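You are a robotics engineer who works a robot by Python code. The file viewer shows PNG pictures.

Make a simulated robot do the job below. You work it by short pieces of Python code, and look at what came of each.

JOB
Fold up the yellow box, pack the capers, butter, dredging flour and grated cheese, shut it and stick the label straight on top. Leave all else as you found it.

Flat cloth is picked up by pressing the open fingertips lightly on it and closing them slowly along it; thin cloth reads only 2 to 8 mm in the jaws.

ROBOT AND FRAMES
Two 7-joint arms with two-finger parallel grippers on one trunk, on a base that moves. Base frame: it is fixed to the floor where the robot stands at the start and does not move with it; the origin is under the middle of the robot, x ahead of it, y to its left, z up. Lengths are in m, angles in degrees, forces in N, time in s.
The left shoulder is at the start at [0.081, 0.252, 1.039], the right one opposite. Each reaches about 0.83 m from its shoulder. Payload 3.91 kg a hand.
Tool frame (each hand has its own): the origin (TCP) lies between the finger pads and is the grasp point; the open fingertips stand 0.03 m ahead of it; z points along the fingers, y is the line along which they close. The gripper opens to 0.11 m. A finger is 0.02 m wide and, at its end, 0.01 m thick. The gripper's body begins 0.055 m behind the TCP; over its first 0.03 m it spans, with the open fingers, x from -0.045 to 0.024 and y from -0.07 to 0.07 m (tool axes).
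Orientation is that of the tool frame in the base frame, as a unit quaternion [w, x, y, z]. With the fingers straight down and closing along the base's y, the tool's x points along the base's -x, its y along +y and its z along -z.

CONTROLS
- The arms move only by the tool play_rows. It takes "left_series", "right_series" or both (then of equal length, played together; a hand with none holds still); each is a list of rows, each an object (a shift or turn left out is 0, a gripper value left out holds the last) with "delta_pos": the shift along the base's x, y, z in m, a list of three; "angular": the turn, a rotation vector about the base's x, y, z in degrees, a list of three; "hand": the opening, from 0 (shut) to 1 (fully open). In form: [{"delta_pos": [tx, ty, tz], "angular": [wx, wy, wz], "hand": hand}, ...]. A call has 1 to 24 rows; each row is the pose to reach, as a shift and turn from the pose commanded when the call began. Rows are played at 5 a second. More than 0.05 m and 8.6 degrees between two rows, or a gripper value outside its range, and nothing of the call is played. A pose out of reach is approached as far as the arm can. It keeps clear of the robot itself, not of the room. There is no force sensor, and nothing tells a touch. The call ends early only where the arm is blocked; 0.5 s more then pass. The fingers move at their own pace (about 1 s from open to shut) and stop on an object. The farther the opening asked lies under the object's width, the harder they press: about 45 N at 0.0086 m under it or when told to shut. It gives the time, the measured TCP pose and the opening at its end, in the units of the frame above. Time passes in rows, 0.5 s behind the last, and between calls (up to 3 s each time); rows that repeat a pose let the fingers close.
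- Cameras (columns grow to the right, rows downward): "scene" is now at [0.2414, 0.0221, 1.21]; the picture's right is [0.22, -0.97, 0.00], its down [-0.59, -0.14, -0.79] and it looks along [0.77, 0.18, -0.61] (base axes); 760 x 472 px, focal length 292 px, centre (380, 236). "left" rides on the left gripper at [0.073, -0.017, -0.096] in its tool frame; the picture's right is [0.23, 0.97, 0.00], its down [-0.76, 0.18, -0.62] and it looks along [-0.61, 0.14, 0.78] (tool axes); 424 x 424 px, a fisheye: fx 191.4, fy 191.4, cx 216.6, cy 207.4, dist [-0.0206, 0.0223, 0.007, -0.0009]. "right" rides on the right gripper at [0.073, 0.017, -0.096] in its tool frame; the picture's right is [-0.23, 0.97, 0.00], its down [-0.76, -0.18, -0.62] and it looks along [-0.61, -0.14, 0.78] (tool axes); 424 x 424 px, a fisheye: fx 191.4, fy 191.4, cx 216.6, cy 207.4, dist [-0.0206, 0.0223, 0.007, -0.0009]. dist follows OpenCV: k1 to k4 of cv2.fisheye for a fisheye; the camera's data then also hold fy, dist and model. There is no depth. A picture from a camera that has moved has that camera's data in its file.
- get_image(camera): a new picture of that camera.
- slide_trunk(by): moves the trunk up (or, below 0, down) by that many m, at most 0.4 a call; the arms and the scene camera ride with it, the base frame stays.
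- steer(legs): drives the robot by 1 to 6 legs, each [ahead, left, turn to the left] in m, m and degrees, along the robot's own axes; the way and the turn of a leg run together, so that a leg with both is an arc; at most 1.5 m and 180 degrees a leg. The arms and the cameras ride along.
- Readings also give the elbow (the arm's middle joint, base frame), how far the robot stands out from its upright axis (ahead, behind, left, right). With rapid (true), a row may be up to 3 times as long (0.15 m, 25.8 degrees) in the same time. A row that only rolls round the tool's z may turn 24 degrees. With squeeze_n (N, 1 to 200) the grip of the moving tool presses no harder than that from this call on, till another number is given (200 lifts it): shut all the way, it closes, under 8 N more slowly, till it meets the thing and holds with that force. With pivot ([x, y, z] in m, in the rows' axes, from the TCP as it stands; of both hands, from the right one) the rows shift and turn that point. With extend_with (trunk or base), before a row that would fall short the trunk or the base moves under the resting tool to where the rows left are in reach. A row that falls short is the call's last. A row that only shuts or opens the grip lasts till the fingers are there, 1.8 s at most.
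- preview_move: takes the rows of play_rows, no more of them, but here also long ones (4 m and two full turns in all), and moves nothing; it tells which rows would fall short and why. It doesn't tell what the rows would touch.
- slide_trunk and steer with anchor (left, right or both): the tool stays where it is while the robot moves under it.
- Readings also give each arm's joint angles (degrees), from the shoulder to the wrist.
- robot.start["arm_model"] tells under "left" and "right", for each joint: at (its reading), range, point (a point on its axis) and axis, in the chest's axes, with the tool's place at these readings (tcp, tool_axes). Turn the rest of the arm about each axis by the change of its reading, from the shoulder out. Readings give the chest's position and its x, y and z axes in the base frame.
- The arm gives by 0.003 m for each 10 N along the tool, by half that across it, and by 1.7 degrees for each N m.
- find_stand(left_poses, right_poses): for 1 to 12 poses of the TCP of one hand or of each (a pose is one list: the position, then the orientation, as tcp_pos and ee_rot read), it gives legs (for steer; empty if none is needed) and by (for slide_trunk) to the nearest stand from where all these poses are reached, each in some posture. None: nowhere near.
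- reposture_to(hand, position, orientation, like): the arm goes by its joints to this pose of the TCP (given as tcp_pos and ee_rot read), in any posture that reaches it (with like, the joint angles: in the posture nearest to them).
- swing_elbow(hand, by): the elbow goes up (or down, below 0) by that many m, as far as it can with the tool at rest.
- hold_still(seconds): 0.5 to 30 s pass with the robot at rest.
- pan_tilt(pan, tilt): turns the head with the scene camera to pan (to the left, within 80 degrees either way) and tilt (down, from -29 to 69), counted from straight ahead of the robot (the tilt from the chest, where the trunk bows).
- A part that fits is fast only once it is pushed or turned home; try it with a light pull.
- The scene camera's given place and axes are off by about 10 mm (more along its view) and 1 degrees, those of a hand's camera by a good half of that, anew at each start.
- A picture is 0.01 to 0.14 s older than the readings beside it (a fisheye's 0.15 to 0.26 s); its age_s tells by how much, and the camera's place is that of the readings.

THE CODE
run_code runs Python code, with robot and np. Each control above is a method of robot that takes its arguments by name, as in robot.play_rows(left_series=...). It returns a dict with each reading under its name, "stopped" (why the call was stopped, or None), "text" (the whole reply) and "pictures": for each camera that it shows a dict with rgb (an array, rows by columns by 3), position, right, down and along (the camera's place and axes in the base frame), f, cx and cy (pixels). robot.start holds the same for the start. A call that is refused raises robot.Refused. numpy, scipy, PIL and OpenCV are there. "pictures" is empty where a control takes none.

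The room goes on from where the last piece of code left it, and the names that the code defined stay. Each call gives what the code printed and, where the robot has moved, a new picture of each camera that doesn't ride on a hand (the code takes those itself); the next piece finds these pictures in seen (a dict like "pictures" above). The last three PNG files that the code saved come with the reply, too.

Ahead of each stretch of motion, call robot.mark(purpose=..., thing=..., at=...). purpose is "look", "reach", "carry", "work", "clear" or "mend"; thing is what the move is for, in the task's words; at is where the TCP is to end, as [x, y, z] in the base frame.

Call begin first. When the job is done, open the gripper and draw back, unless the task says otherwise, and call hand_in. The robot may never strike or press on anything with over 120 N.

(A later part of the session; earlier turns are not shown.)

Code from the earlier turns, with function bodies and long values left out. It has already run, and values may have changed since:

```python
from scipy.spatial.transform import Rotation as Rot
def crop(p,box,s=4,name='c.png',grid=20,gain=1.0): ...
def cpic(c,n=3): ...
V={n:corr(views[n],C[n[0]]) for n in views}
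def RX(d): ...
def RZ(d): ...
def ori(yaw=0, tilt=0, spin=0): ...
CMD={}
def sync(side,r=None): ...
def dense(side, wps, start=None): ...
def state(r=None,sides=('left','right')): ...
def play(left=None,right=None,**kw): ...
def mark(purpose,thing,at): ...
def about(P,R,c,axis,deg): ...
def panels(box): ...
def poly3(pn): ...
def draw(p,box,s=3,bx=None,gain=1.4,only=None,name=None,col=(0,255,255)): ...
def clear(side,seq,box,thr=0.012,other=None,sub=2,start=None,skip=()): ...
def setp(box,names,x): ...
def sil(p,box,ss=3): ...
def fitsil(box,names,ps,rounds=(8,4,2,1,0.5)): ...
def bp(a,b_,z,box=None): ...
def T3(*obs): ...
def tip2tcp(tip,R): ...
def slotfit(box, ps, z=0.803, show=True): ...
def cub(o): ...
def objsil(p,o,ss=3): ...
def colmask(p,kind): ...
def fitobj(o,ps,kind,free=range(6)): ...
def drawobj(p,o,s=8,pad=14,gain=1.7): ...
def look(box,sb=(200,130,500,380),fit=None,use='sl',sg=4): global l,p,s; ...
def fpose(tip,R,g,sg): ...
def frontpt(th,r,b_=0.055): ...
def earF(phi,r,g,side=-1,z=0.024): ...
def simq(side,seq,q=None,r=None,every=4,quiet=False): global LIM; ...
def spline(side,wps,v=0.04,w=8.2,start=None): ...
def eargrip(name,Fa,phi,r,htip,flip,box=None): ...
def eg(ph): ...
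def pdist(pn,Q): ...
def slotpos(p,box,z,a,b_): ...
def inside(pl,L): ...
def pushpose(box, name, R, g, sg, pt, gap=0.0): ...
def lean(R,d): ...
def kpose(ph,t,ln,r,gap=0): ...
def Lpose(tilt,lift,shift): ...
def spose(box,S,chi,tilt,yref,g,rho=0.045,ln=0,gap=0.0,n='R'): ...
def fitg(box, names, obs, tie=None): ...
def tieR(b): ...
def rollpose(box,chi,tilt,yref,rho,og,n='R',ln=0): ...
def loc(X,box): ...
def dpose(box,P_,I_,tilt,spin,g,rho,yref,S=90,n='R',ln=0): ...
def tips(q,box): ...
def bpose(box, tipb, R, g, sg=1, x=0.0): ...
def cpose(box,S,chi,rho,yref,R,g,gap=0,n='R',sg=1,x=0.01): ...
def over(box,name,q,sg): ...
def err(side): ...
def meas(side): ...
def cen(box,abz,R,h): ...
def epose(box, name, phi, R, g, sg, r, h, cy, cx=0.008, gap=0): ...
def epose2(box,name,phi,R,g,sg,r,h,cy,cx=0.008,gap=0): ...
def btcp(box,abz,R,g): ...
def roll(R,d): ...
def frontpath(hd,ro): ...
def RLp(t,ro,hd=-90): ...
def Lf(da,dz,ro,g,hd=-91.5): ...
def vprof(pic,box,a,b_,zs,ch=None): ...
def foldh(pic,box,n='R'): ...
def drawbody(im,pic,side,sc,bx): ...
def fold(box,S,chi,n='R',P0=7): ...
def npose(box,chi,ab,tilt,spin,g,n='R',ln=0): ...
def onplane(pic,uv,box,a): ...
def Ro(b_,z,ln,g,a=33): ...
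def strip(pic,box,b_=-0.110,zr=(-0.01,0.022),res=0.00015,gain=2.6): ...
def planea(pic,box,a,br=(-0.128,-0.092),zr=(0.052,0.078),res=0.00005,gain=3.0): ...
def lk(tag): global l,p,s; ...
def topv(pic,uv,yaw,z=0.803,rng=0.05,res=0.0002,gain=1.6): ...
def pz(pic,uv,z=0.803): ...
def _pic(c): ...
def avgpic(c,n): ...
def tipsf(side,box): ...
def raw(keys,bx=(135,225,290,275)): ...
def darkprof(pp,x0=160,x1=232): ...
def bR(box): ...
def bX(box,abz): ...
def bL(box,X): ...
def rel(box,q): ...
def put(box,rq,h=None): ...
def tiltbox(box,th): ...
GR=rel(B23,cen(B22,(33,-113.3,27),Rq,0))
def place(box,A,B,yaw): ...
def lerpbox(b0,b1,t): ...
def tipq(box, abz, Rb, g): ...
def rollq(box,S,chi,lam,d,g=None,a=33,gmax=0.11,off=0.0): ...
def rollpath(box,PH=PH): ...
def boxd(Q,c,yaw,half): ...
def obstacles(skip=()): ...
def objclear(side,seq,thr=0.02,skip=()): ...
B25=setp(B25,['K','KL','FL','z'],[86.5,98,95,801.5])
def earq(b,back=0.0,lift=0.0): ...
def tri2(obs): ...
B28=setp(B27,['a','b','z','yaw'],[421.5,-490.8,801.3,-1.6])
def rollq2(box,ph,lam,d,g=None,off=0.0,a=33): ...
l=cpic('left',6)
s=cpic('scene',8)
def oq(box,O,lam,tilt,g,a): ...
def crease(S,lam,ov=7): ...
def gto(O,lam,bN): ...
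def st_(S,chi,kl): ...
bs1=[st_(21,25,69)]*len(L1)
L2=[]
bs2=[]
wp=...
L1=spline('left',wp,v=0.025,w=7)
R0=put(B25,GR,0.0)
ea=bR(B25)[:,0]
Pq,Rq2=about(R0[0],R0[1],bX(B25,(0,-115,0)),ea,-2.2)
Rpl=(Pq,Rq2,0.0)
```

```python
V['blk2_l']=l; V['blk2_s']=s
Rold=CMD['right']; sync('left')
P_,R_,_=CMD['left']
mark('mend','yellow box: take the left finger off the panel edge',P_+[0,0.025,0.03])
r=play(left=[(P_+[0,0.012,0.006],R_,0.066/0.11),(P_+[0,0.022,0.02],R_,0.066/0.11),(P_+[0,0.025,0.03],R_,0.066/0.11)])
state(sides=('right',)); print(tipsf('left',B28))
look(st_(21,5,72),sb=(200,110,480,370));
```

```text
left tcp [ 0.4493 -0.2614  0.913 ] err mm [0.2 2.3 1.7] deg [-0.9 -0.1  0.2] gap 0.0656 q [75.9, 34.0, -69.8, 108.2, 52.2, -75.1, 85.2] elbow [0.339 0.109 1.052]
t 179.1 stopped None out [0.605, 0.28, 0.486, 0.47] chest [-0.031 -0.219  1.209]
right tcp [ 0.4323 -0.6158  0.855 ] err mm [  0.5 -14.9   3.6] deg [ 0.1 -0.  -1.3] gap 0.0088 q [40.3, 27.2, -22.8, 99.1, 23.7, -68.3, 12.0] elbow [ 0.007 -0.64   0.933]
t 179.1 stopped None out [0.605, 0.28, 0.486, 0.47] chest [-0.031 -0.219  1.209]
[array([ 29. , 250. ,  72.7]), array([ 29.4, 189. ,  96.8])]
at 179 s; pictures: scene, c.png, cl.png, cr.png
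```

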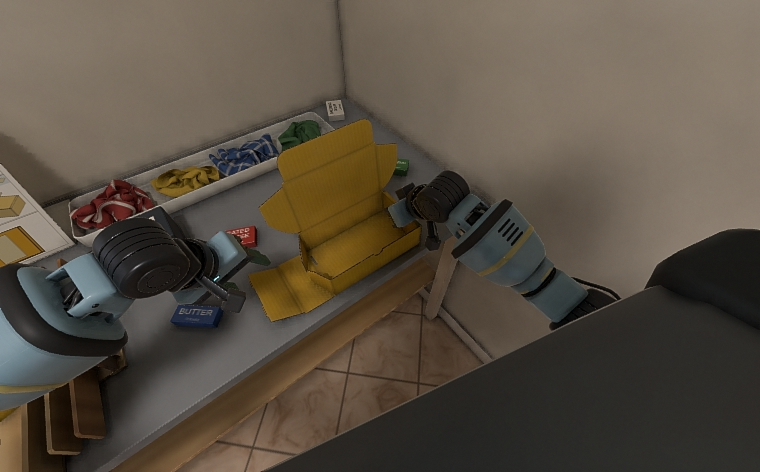

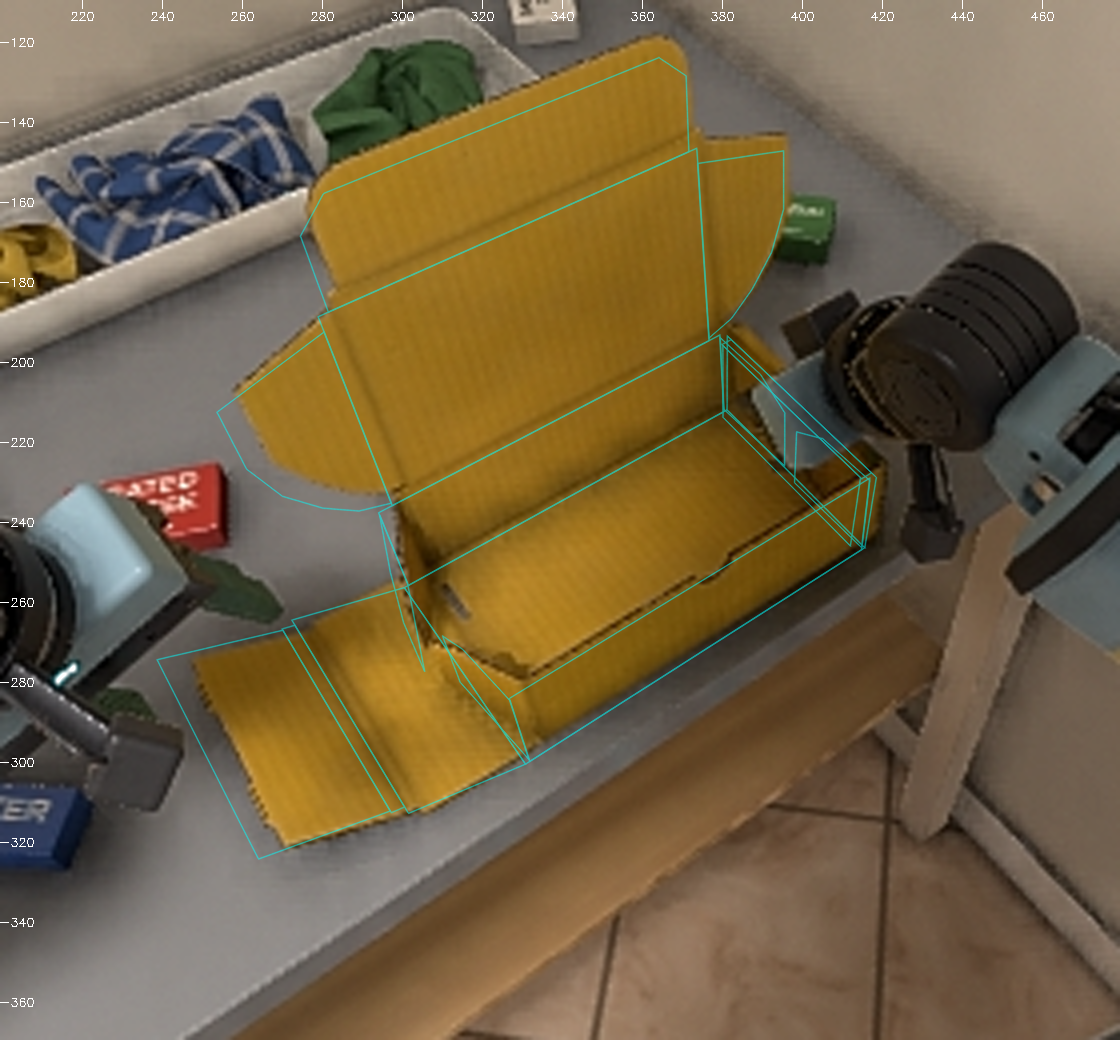

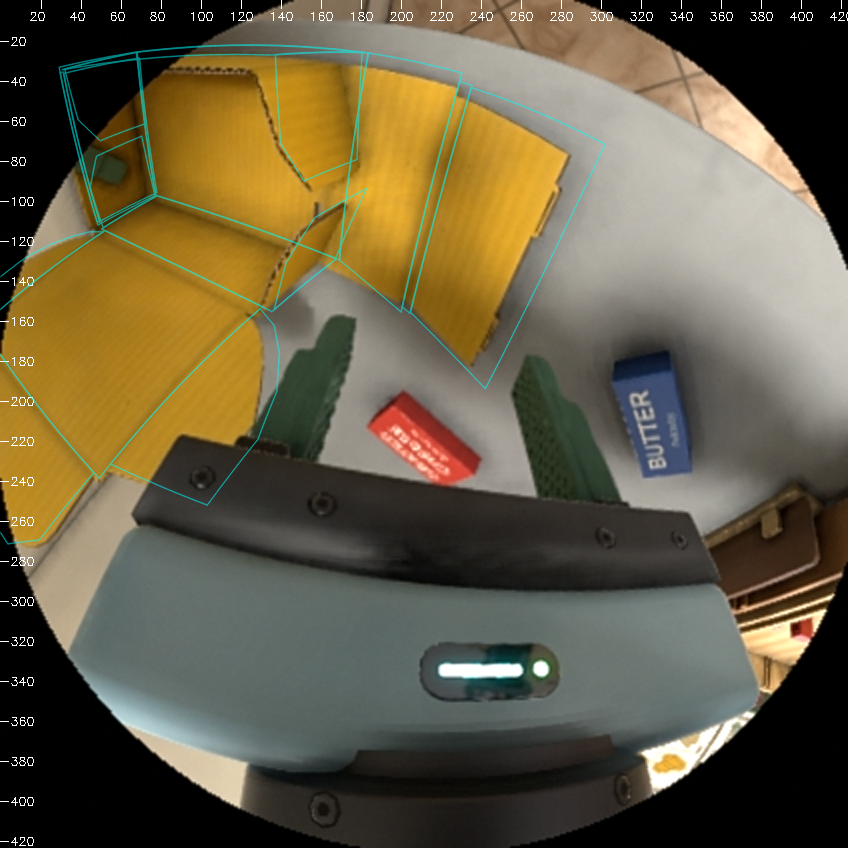

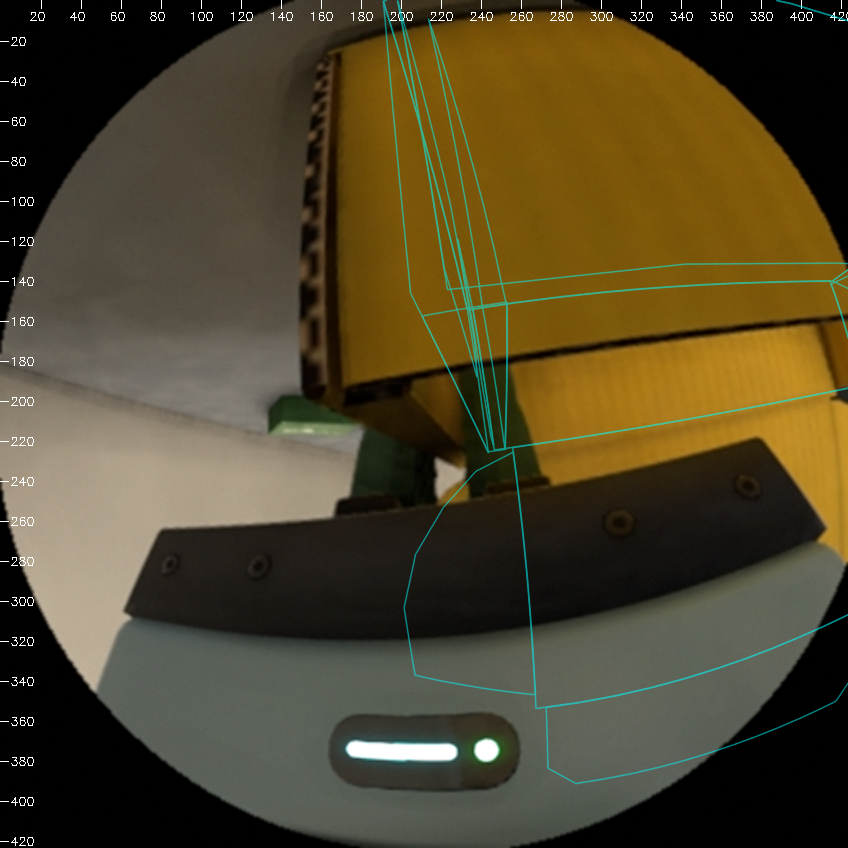

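```python
sync('right'); CMD['right'][2]=0.0
l=cpic('left',6); s=cpic('scene',8)
crop(s,(230,215,350,335),s=9,name='c.png',gain=1.6,grid=10)
crop(l,(100,15,300,200),s=6,name='cl.png',gain=1.3,grid=10)
# the box as the right hand carries it
Rb=CMD['right'][1]@GR[1].T; cb=CMD['right'][0]-Rb@GR[0]; print(cb,np.round(Rot.from_matrix(Rb).as_euler('ZYX',degrees=True),1))
```

```text
[ 0.423  -0.5046  0.801 ] [-2.3 -0.  -2.1]
at 179 s; pictures: c.png, cl.png
```

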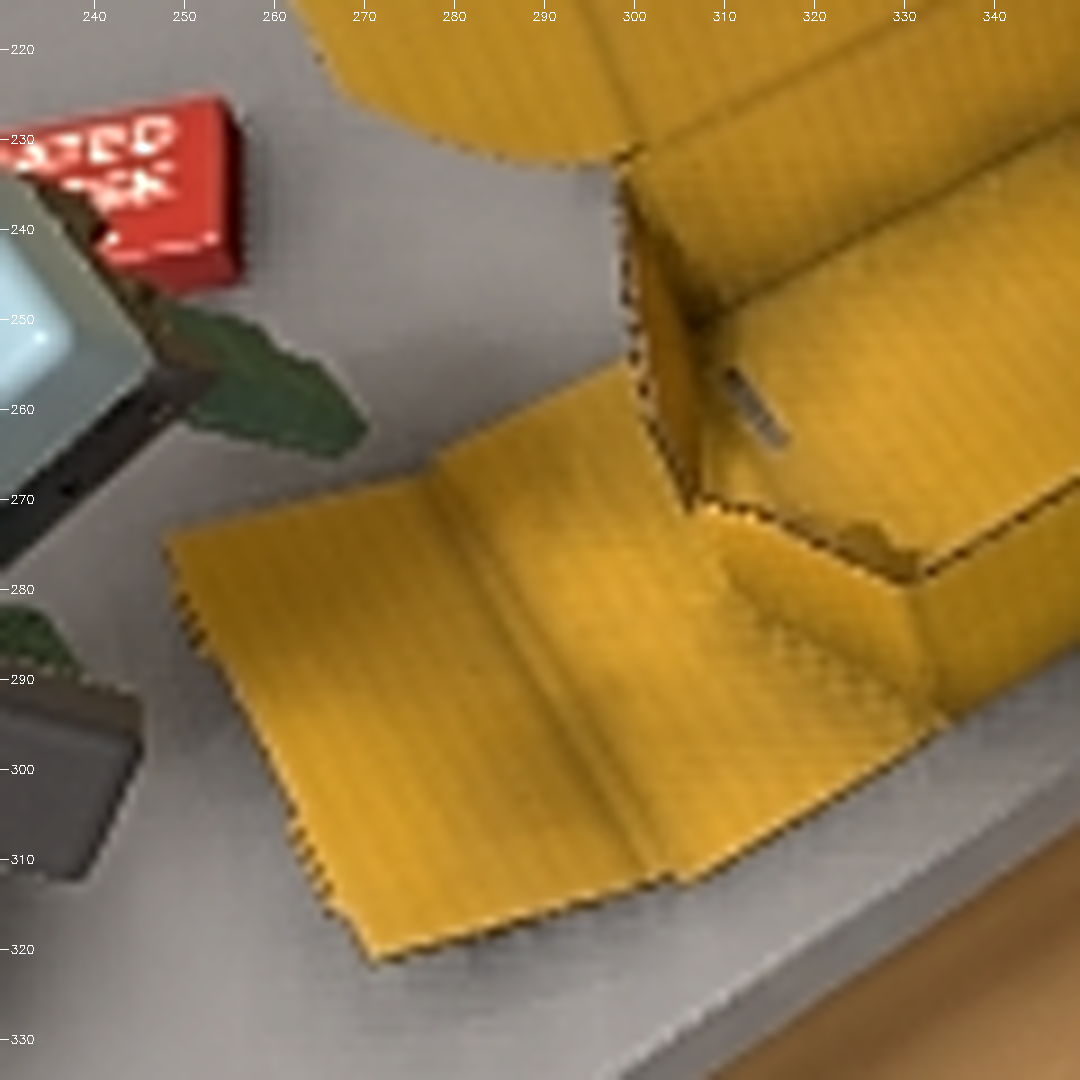

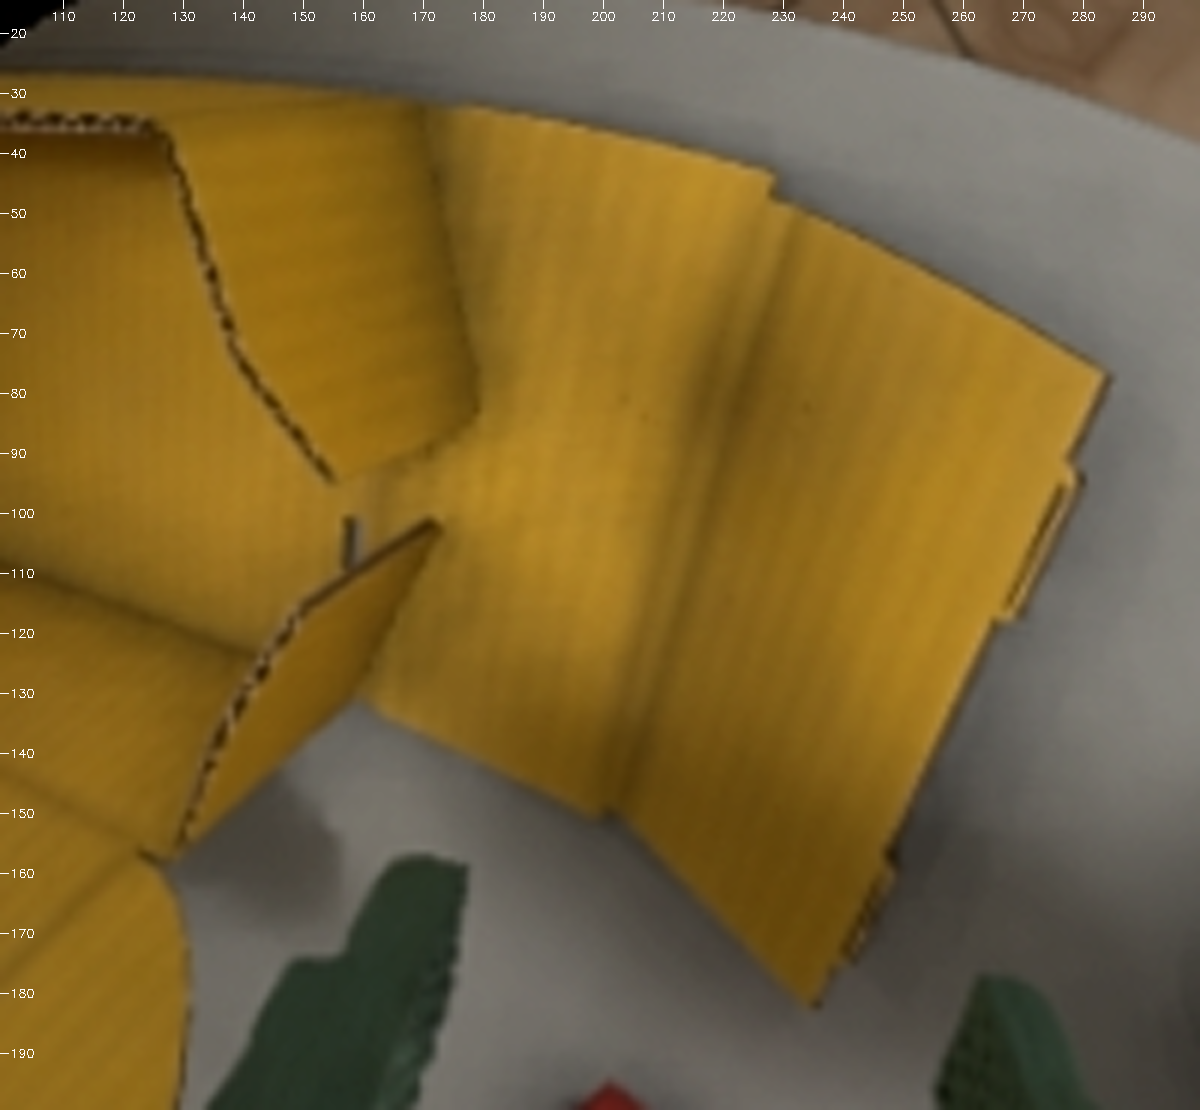

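```python
B29=setp(B28,['a','b','z','yaw','roll','SL','IL','KL','FL'],[423,-504.6,803,-2.5,-1,10,15,68,70])
obs=[(l,'IL',(0.064,0.063,0),(284,77)),(l,'IL',(0.064,-0.063,0),(235,182.5)),(l,'SL',(0.066,0.068,0),(228.5,43.5)),(l,'SL',(0.066,-0.068,0),(199,151.7)),(l,'SL',(0,-0.068,0),(159,130.5)),
(l,'KL',(0.063,-0.048,0),(151,115.5)),(l,'KL',(0,-0.063,0),(129,156.5)),(l,'FL',(0.063,0.048,0),(155,95)),(l,'FL',(0.04,0.062,0),(139.5,74)),(l,'F',(0.065,-0.113,0),(126,35.5)),
(s,'IL',(0.064,-0.063,0),(247.7,274.3)),(s,'IL',(0.064,0.063,0),(271.2,321.3)),(s,'SL',(0.066,0.068,0),(305.7,312.7)),(s,'SL',(0.066,-0.068,0),(277.2,266.3)),(s,'SL',(0,0.068,0),(335,294.5)),(s,'F',(0.065,-0.113,0),(331,278.7)),(s,'KL',(0,-0.063,0),(298.3,233)),(s,'FL',(0.04,0.062,0),(314,272))]
B29=fitg(B29,['a','b','z','yaw','SL','IL','K','F','KL','FL'],obs)
pn=panels(B29); print({k:np.round([bL(B29,x) for x in poly3(pn[k])]).tolist() for k in ('IL','KL','FL')})
print(np.round(poly3(pn['base']),4))
draw(l,B29,s=5,bx=(60,15,300,200),name='cl.png',gain=1.3); draw(s,B29,s=4,bx=(220,110,480,370),name='c.png',gain=1.4);
```

```text
{'a': 427.9, 'b': -505.1, 'z': 802.2, 'yaw': -2.6, 'SL': 1.8, 'IL': 29.3, 'K': 85.9, 'F': 90.3, 'KL': 66.6, 'FL': 65.9} res [ 0.5 -1.   0.2 -0.2 -0.1  1.1  0.9 -2.9  1.4  0.1 -0.2  0.3  0.1 -1.2  0.4 -1.3 -0.1  1.2 -0.3 -1.2 -0.9 -1.5 -0.5 -0.7 -0.1 -1.5  1.  -1.8 -1.  -0.4 -0.7 -0.2  0.2 -0.4  0.2 -1.7]
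{'IL': [[63.0, 188.0, 2.0], [63.0, 243.0, 35.0], [-63.0, 243.0, 35.0], [-63.0, 188.0, 2.0]], 'KL': [[68.0, 113.0, 2.0], [10.0, 138.0, 6.0], [14.0, 138.0, 52.0], [36.0, 129.0, 64.0], [72.0, 113.0, 63.0]], 'FL': [[-68.0, 113.0, 2.0], [-10.0, 139.0, 2.0], [-10.0, 139.0, 48.0], [-31.0, 129.0, 62.0], [-68.0, 113.0, 63.0]]}
[[ 0.3547 -0.6174  0.8042]
 [ 0.4905 -0.6236  0.8042]
 [ 0.5011 -0.3928  0.8002]
 [ 0.3652 -0.3866  0.8002]]
at 179 s; pictures: cl.png, c.png
```

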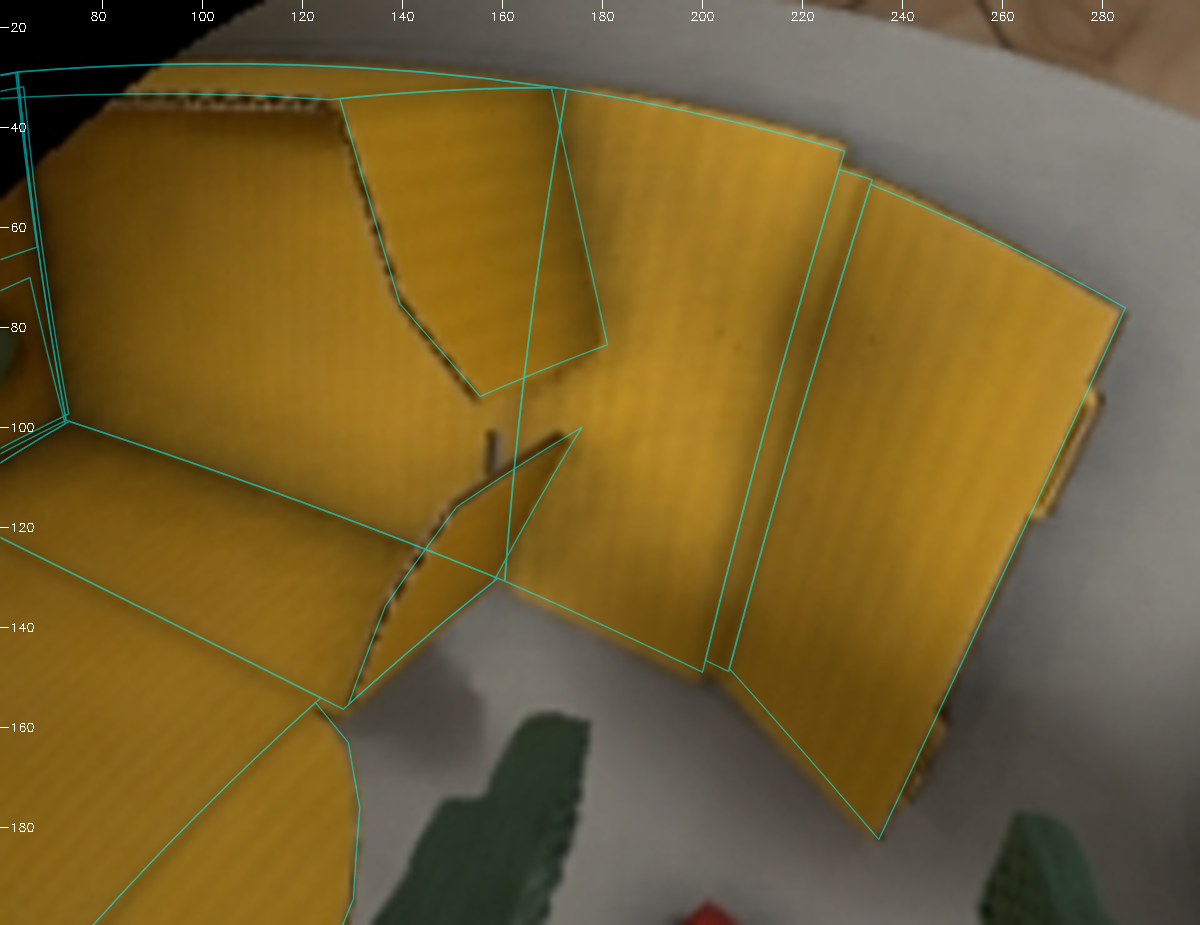

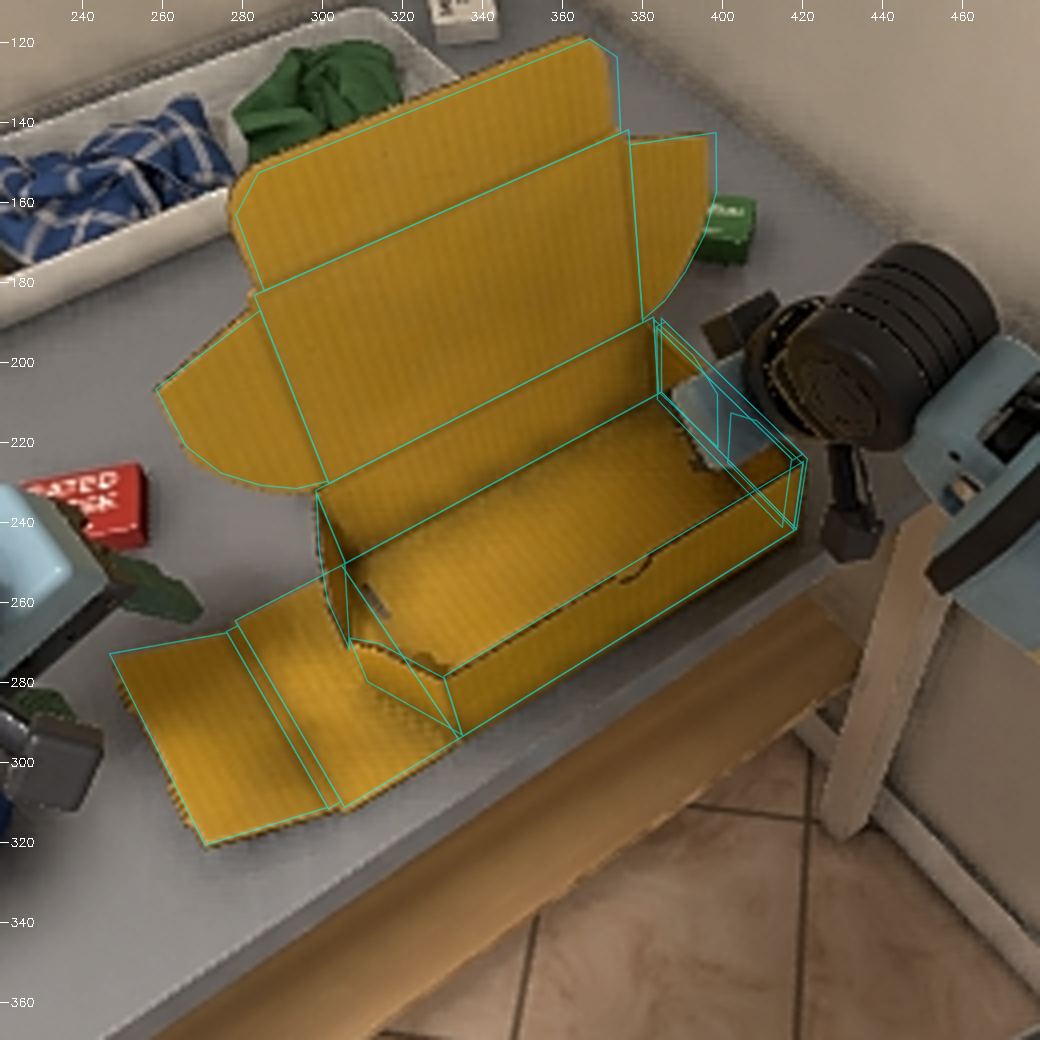

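```python
BR=place(B25,0.408,-0.515,-1)                      # as the right hand carries it
BL=setp(B29,['a','b','z','yaw','roll'],[412,-515.5,801.3,-1.3,0])   # as the cameras see it
def hq(tip,lam,tilt,g=0.0,box=None):
    box=box or BL; R=bR(BL)@RX(-lam)@ori(0,tilt,0); return (bX(box,tip)-R[:,2]*0.03,R,g/0.11)
def sL(S,chi,kl,fl,box=None): return setp(box or BL,['SL','PL','IL','KL','FL'],[S,0,chi,kl,fl])
A1=spline('left',[hq((0,205,92),22,19,0.02),hq((-22,162,66),18,25,0.0),hq((-24,152,45),17,25,0.0)],v=0.03)
A2=[hq((-24,135,45),17,25),hq((-24,119,45),17,25)]
A3=spline('left',[hq((-20,140,47),17,25),hq((-4,156,48),16,25),hq((20,156,48),16,25),hq((25,140,47),17,25),hq((25,119,47),17,25)],v=0.022,start=A2[-1])
R1=dense('right',[put(BR,GR,0.0)+(0.008,3)])
print(len(A1),len(A2),len(A3),len(R1))
clear('left',A1,sL(2,29,66,66),thr=0.012); print('-'); clear('left',A2,[sL(5,29,66,80),sL(20,29,66,95)],thr=0.012,start=A1[-1],sub=1); print('-')
clear('left',A3,sL(21,29,66,86),thr=0.012,start=A2[-1],sub=1); simq('left',A1+A2+A3,every=4)
```

```text
5 2 5 3
4 [ 0.379 -0.355  0.872] f-:FL 5
-
0 [ 0.379 -0.372  0.872] f-:FL 3
1 [ 0.378 -0.388  0.872] f+:FL 6 f-:FL -1
-
0 [ 0.383 -0.367  0.874] f-:FL 12
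2 [ 0.42  -0.352  0.875] f-:KL 6
3 [ 0.428 -0.368  0.874] f+:KL -0 f-:KL -1
4 [ 0.427 -0.389  0.874] f+:KL -1 f-:KL 7
3 [ 0.382 -0.342  0.896] [ 75.  18. -79. 110.  32. -86. 102.] elbow [0.34 0.02 1.03] wrist [ 0.3  -0.29  1.06] 
7 [ 0.383 -0.367  0.874] [ 74.  13. -81. 103.  30. -85. 102.] elbow [ 0.33 -0.01  1.02] wrist [ 0.3  -0.32  1.04] 
11 [ 0.427 -0.389  0.874] [ 77.  10. -79.  92.  33. -79.  97.] elbow [ 0.34 -0.03  1.03] wrist [ 0.35 -0.34  1.04]
at 179 s; pictures: none, as the robot has not moved
```

```python
A1=spline('left',[hq((0,205,92),22,19,0.015),hq((-22,165,68),18,25,0.0),hq((-24,156,46),17,25,0.0)],v=0.03)
A3=spline('left',[hq((-20,140,47),17,25),hq((-4,158,49),16,25),hq((20,159,49),16,25),hq((25,140,48),17,25),hq((25,119,48),17,25)],v=0.022,start=A2[-1])
mark('mend','yellow box: push the left ears in again',A3[-1][0])
r=play(left=A1+A2+A3,right=R1)
print(tipsf('left',BL))
look(sL(21,29,96,86),sb=(200,110,480,370));
```

```text
left tcp [ 0.4286 -0.3876  0.8759] err mm [1.4 1.3 0.6] deg [-0.8 -0.4  0.2] gap 0.0 q [75.9, 10.7, -78.5, 92.2, 31.5, -78.8, 96.3] elbow [ 0.336 -0.026  1.029]
right tcp [ 0.4213 -0.6258  0.851 ] err mm [ 1.6  2.1 -0.5] deg [-0.4  0.1 -0.3] gap 0.0087 q [38.3, 29.6, -21.1, 99.5, 28.2, -66.7, 9.9] elbow [-0.006 -0.648  0.937]
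t 182.0 stopped None out [0.597, 0.28, 0.348, 0.483] chest [-0.033 -0.219  1.211]
[array([ 26.6, 120. ,  48.8]), array([ 26.6, 120. ,  48.8])]
at 182 s; pictures: scene, c.png, cl.png, cr.png
```

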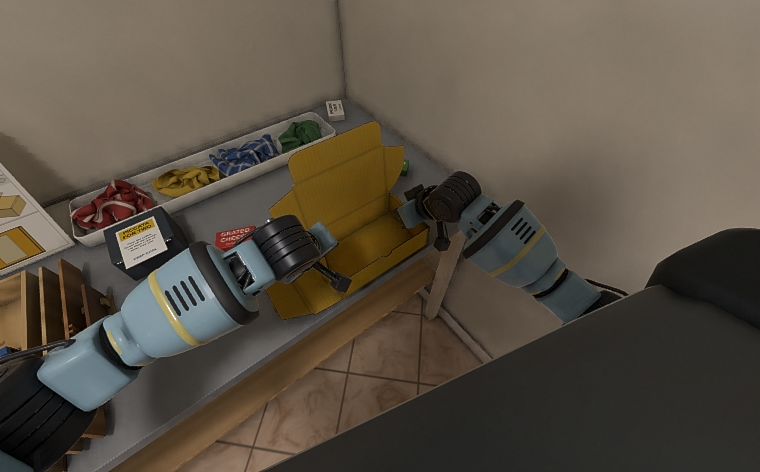

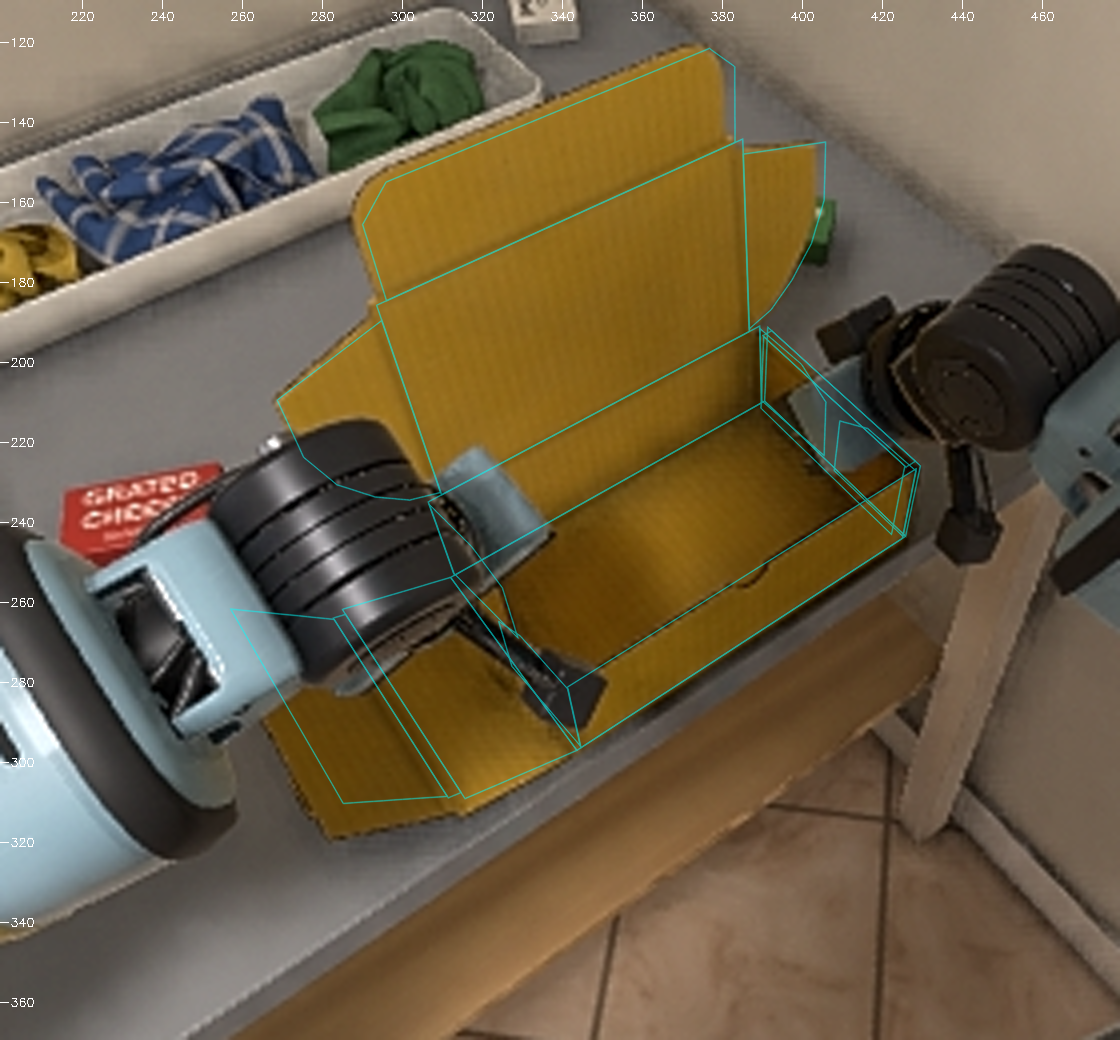

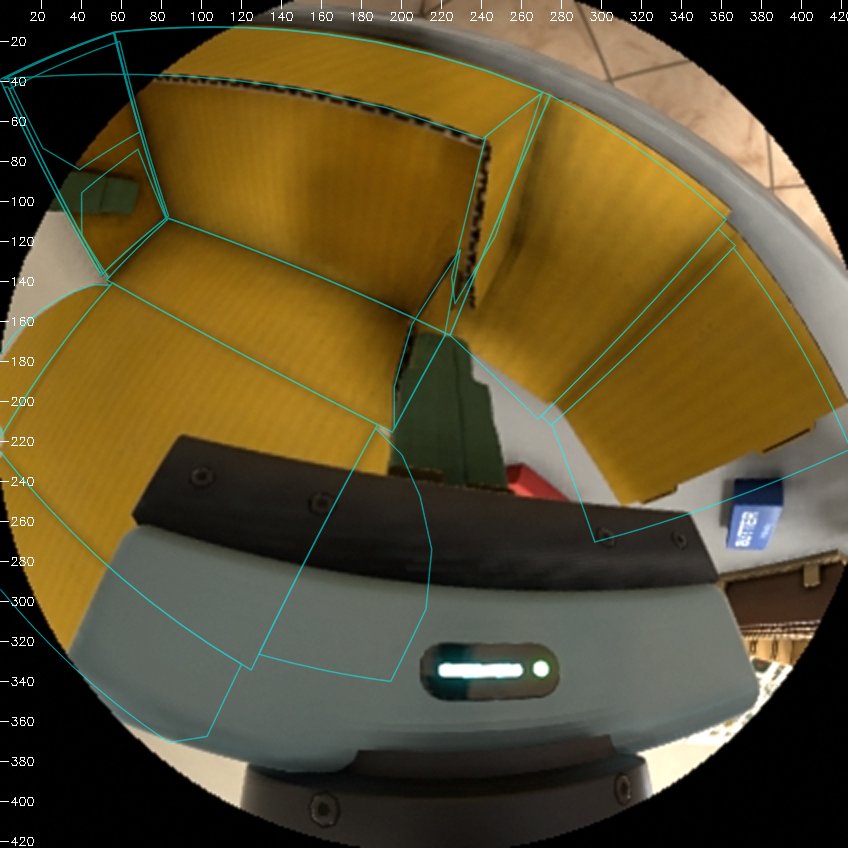

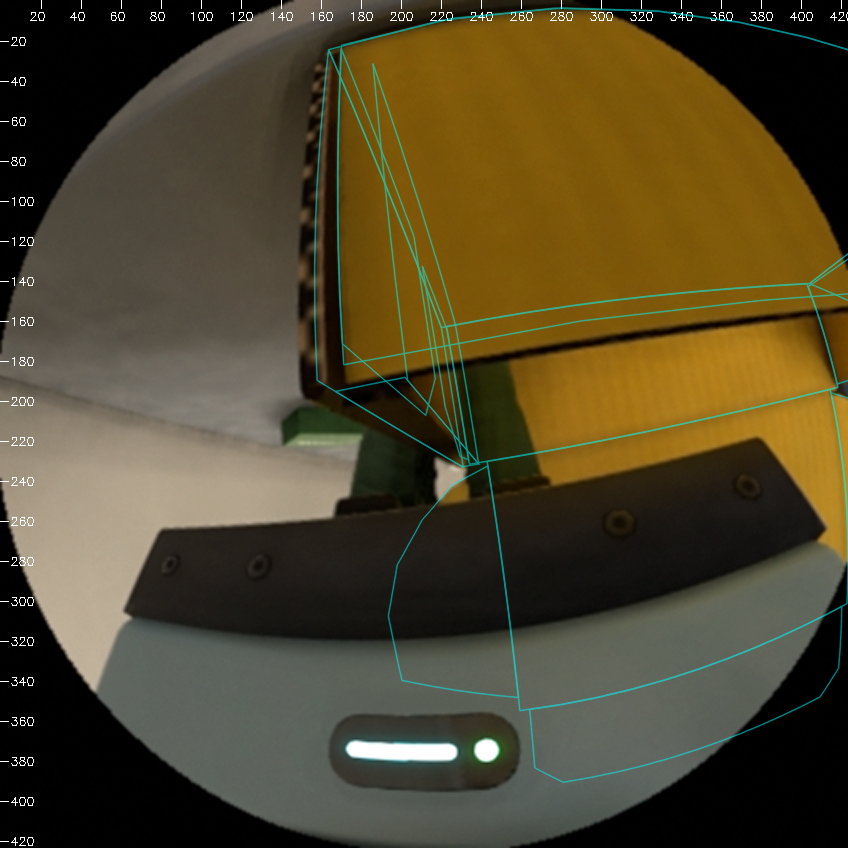

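```python
def hr(tip,lam,tilt,ro,g,box=None):
    box=box or BL; R=bR(BL)@RX(-lam)@ori(0,tilt,0)@RZ(ro); return (bX(box,tip)-R[:,2]*0.03,R,g/0.11)
for ro in (90,-90):
    q=hr((3,119,42),17,16,ro,0.024); print(ro,np.round(bR(BL).T@q[1][:,0],2),tips(q,BL)); simq('left',dense('left',[q]),every=20)
```

```text
90 [-0.    0.96 -0.29] [array([ 15., 120.,  45.]), array([ -9., 118.,  39.])]
11 [ 0.41  -0.388  0.871] [ 93.  11. -98.  91.  54. -66.  15.] elbow [ 0.37 -0.03  1.11] wrist [ 0.36 -0.33  1.05] 
-90 [-0.   -0.96  0.29] [array([ -9., 118.,  39.]), array([ 15., 120.,  45.])]
11 [ 0.41  -0.388  0.871] [ 58.   2. -53.  91.  23. -91. 164.] elbow [ 0.26 -0.05  0.96] wrist [ 0.36 -0.33  1.05]
at 182 s; pictures: none, as the robot has not moved
```

```python
A4=[hr((24,140,48),17,25,0,0.0),hr((20,154,48),17,25,22.5,0.008),hr((14,160,47),17,25,45,0.016),hr((8,161,46),17,25,67.5,0.024),hr((4,160,45),17,25,90,0.024),hr((3,147,43),17,20,90,0.024),hr((3,132,42),17,16,90,0.024),hr((3,118,42),17,16,90,0.024)]
clear('left',A4,[sL(12,29,k,f) for k,f in ((70,78),(66,78),(66,78),(66,78),(66,78),(66,78),(80,82),(96,96))],thr=0.01,sub=1)
mark('mend','yellow box: hold both left ears in',A4[-1][0])
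try:
    r=play(left=A4)
except robot.Refused as e:
    print('refused',e)
print(tipsf('left',BL))
look(sL(12,29,96,96),sb=(200,110,480,370));
```

```text
0 [ 0.427 -0.368  0.875] f+:KL 4 f-:KL -1
1 [ 0.423 -0.354  0.875] f-:KL 1
2 [ 0.417 -0.348  0.874] f-:KL 4
5 [ 0.408 -0.36   0.871] f+:KL -1 f-:FL 9
6 [ 0.41  -0.375  0.871] f+:KL -1 f-:FL -1
7 [ 0.41  -0.389  0.871] f+:KL 1 f-:FL -1
refused row 2 steps farther than a row can; nothing moved
[array([ 26.6, 120. ,  48.8]), array([ 26.6, 120. ,  48.8])]
at 182 s; pictures: scene, c.png, cl.png, cr.png
```

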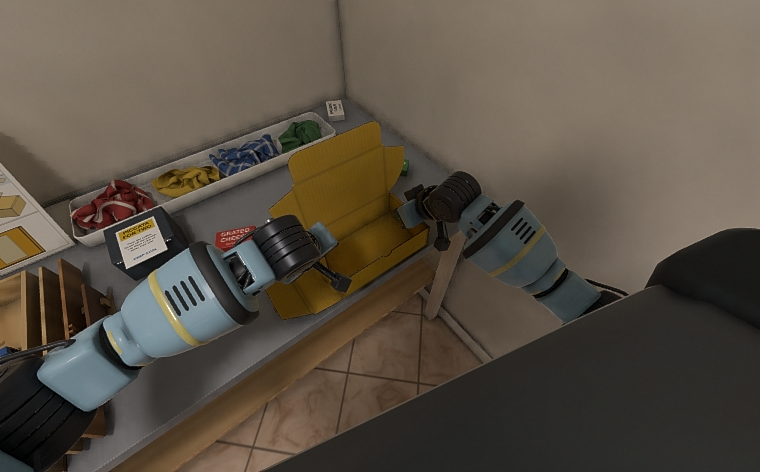

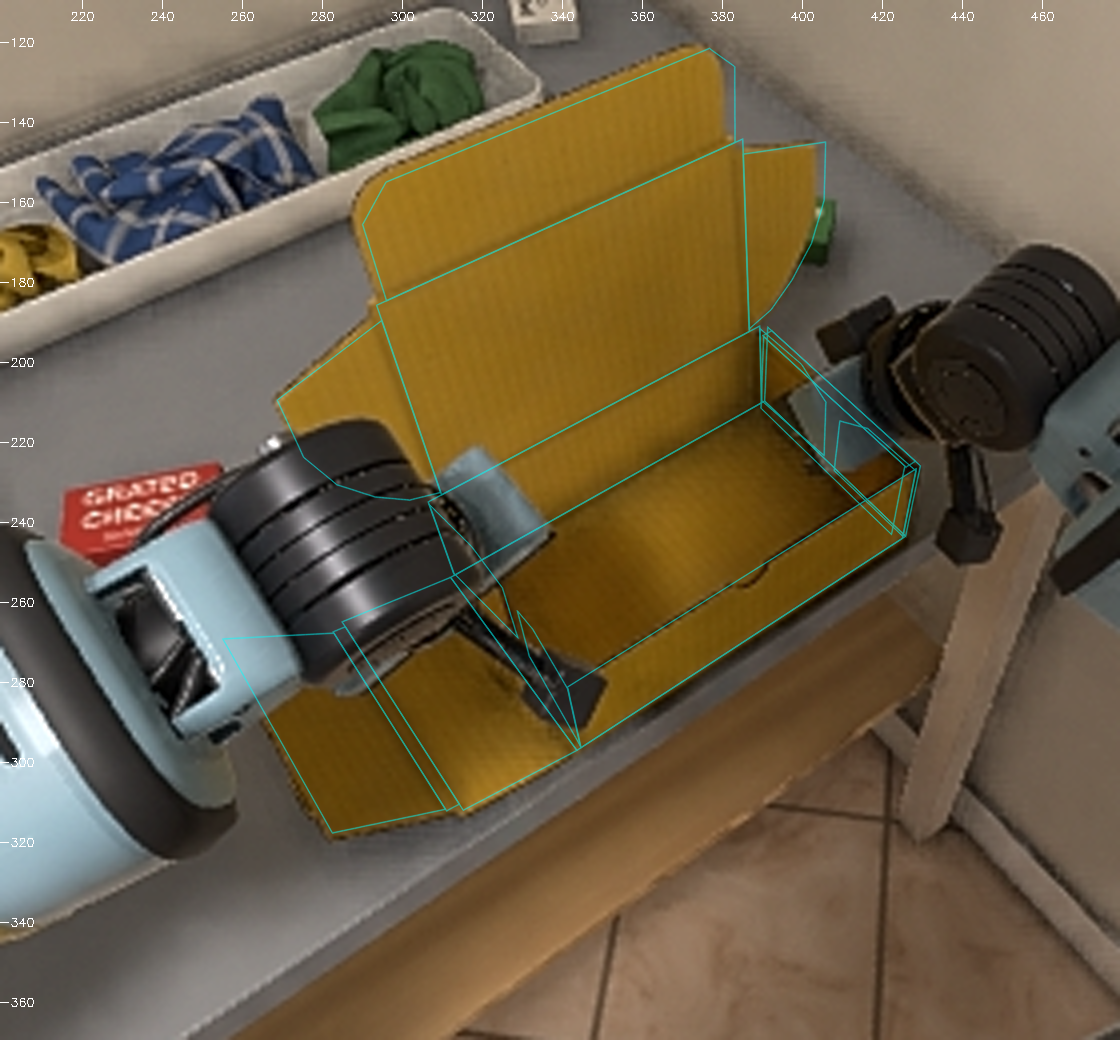

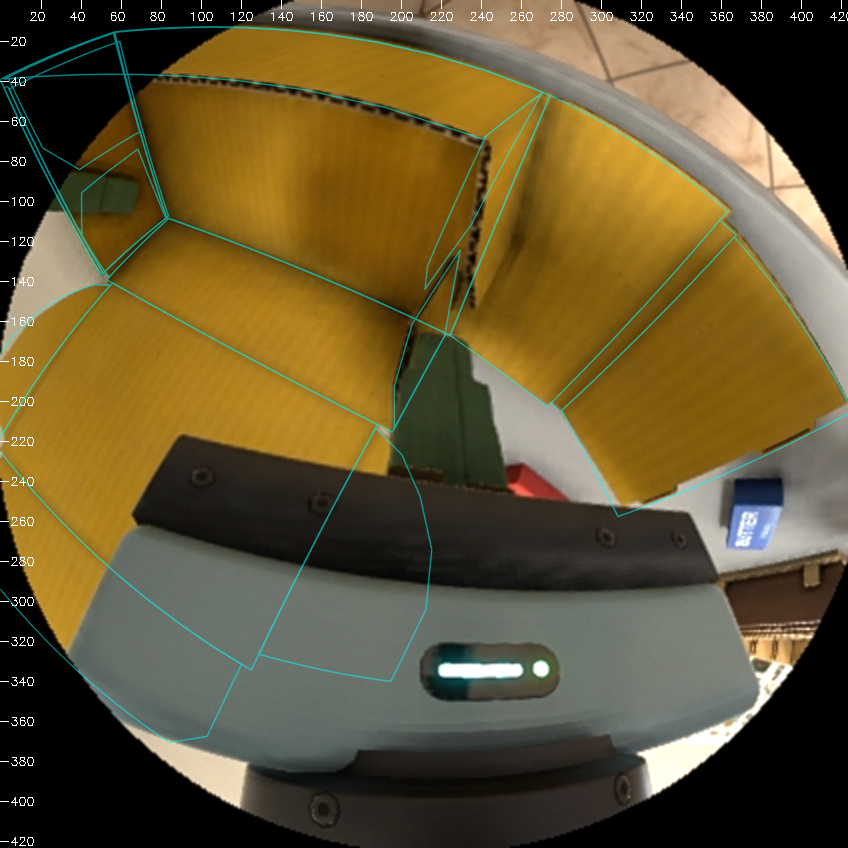

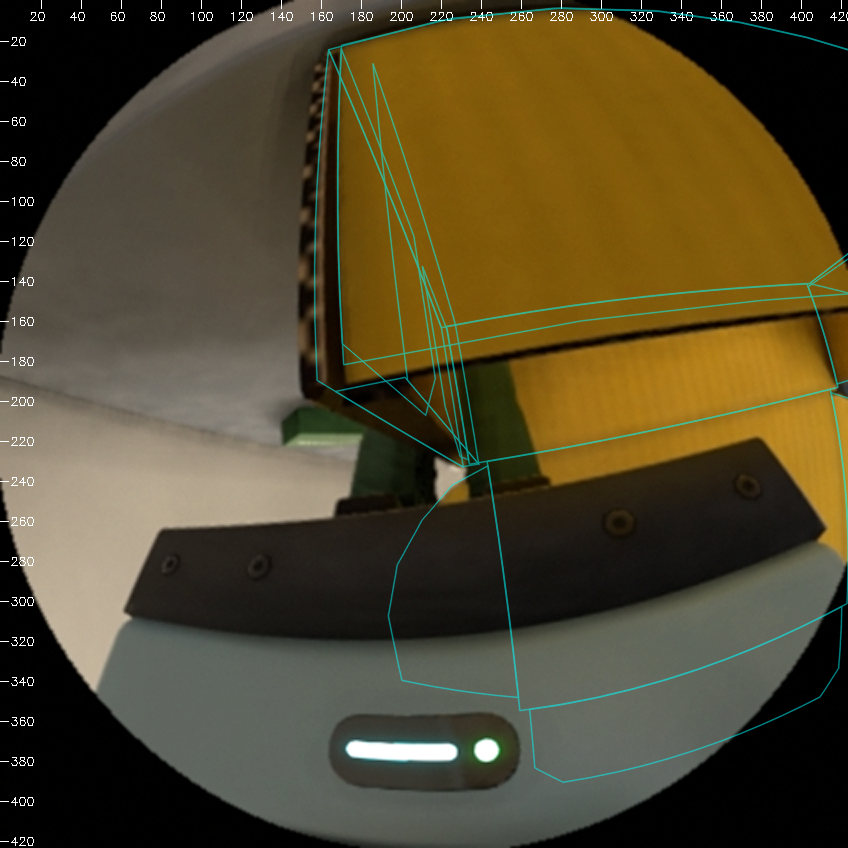

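```python
RO=76
A4=spline('left',[hr((23,145,48),17,24,18,0.006),hr((14,160,47),17,22,40,0.02),hr((5,159,44),17,19,60,0.024),hr((3,140,42),17,17,72,0.024),hr((3,115,42),17,16,RO,0.024)],v=0.02,w=8.2)
print(len(A4)); clear('left',A4,sL(12,29,66,78),thr=0.008,sub=1)
mark('mend','yellow box: hold both left ears in',A4[-1][0])
r=play(left=A4)
print(tipsf('left',BL))
look(sL(12,29,96,100),sb=(200,110,480,370));
```

```text
11
0 [ 0.427 -0.376  0.875] f+:KL -1 f-:KL -1
1 [ 0.427 -0.366  0.876] f+:KL 6 f-:KL -1
2 [ 0.425 -0.358  0.875] f-:KL -1
3 [ 0.423 -0.352  0.875] f-:KL -1
4 [ 0.42  -0.348  0.875] f-:KL 1
5 [ 0.417 -0.348  0.875] f-:KL 5
8 [ 0.41  -0.357  0.871] f+:KL 8 f-:FL 5
9 [ 0.41  -0.373  0.871] f+:KL -1 f-:FL -1
10 [ 0.41  -0.392  0.871] f+:KL 1 f-:FL -1
left tcp [ 0.409  -0.3889  0.8725] err mm [-0.5  3.1  1.6] deg [-0.6  0.7 -0.1] gap 0.0243 q [91.1, 11.7, -95.0, 90.9, 54.0, -66.9, 26.9] elbow [ 0.368 -0.03   1.1  ]
t 184.8 stopped None out [0.597, 0.28, 0.35, 0.483] chest [-0.033 -0.219  1.21 ]
[array([ 13.4, 121.5,  45.7]), array([ -9.3, 114. ,  41.5])]
at 185 s; pictures: scene, c.png, cl.png, cr.png
```

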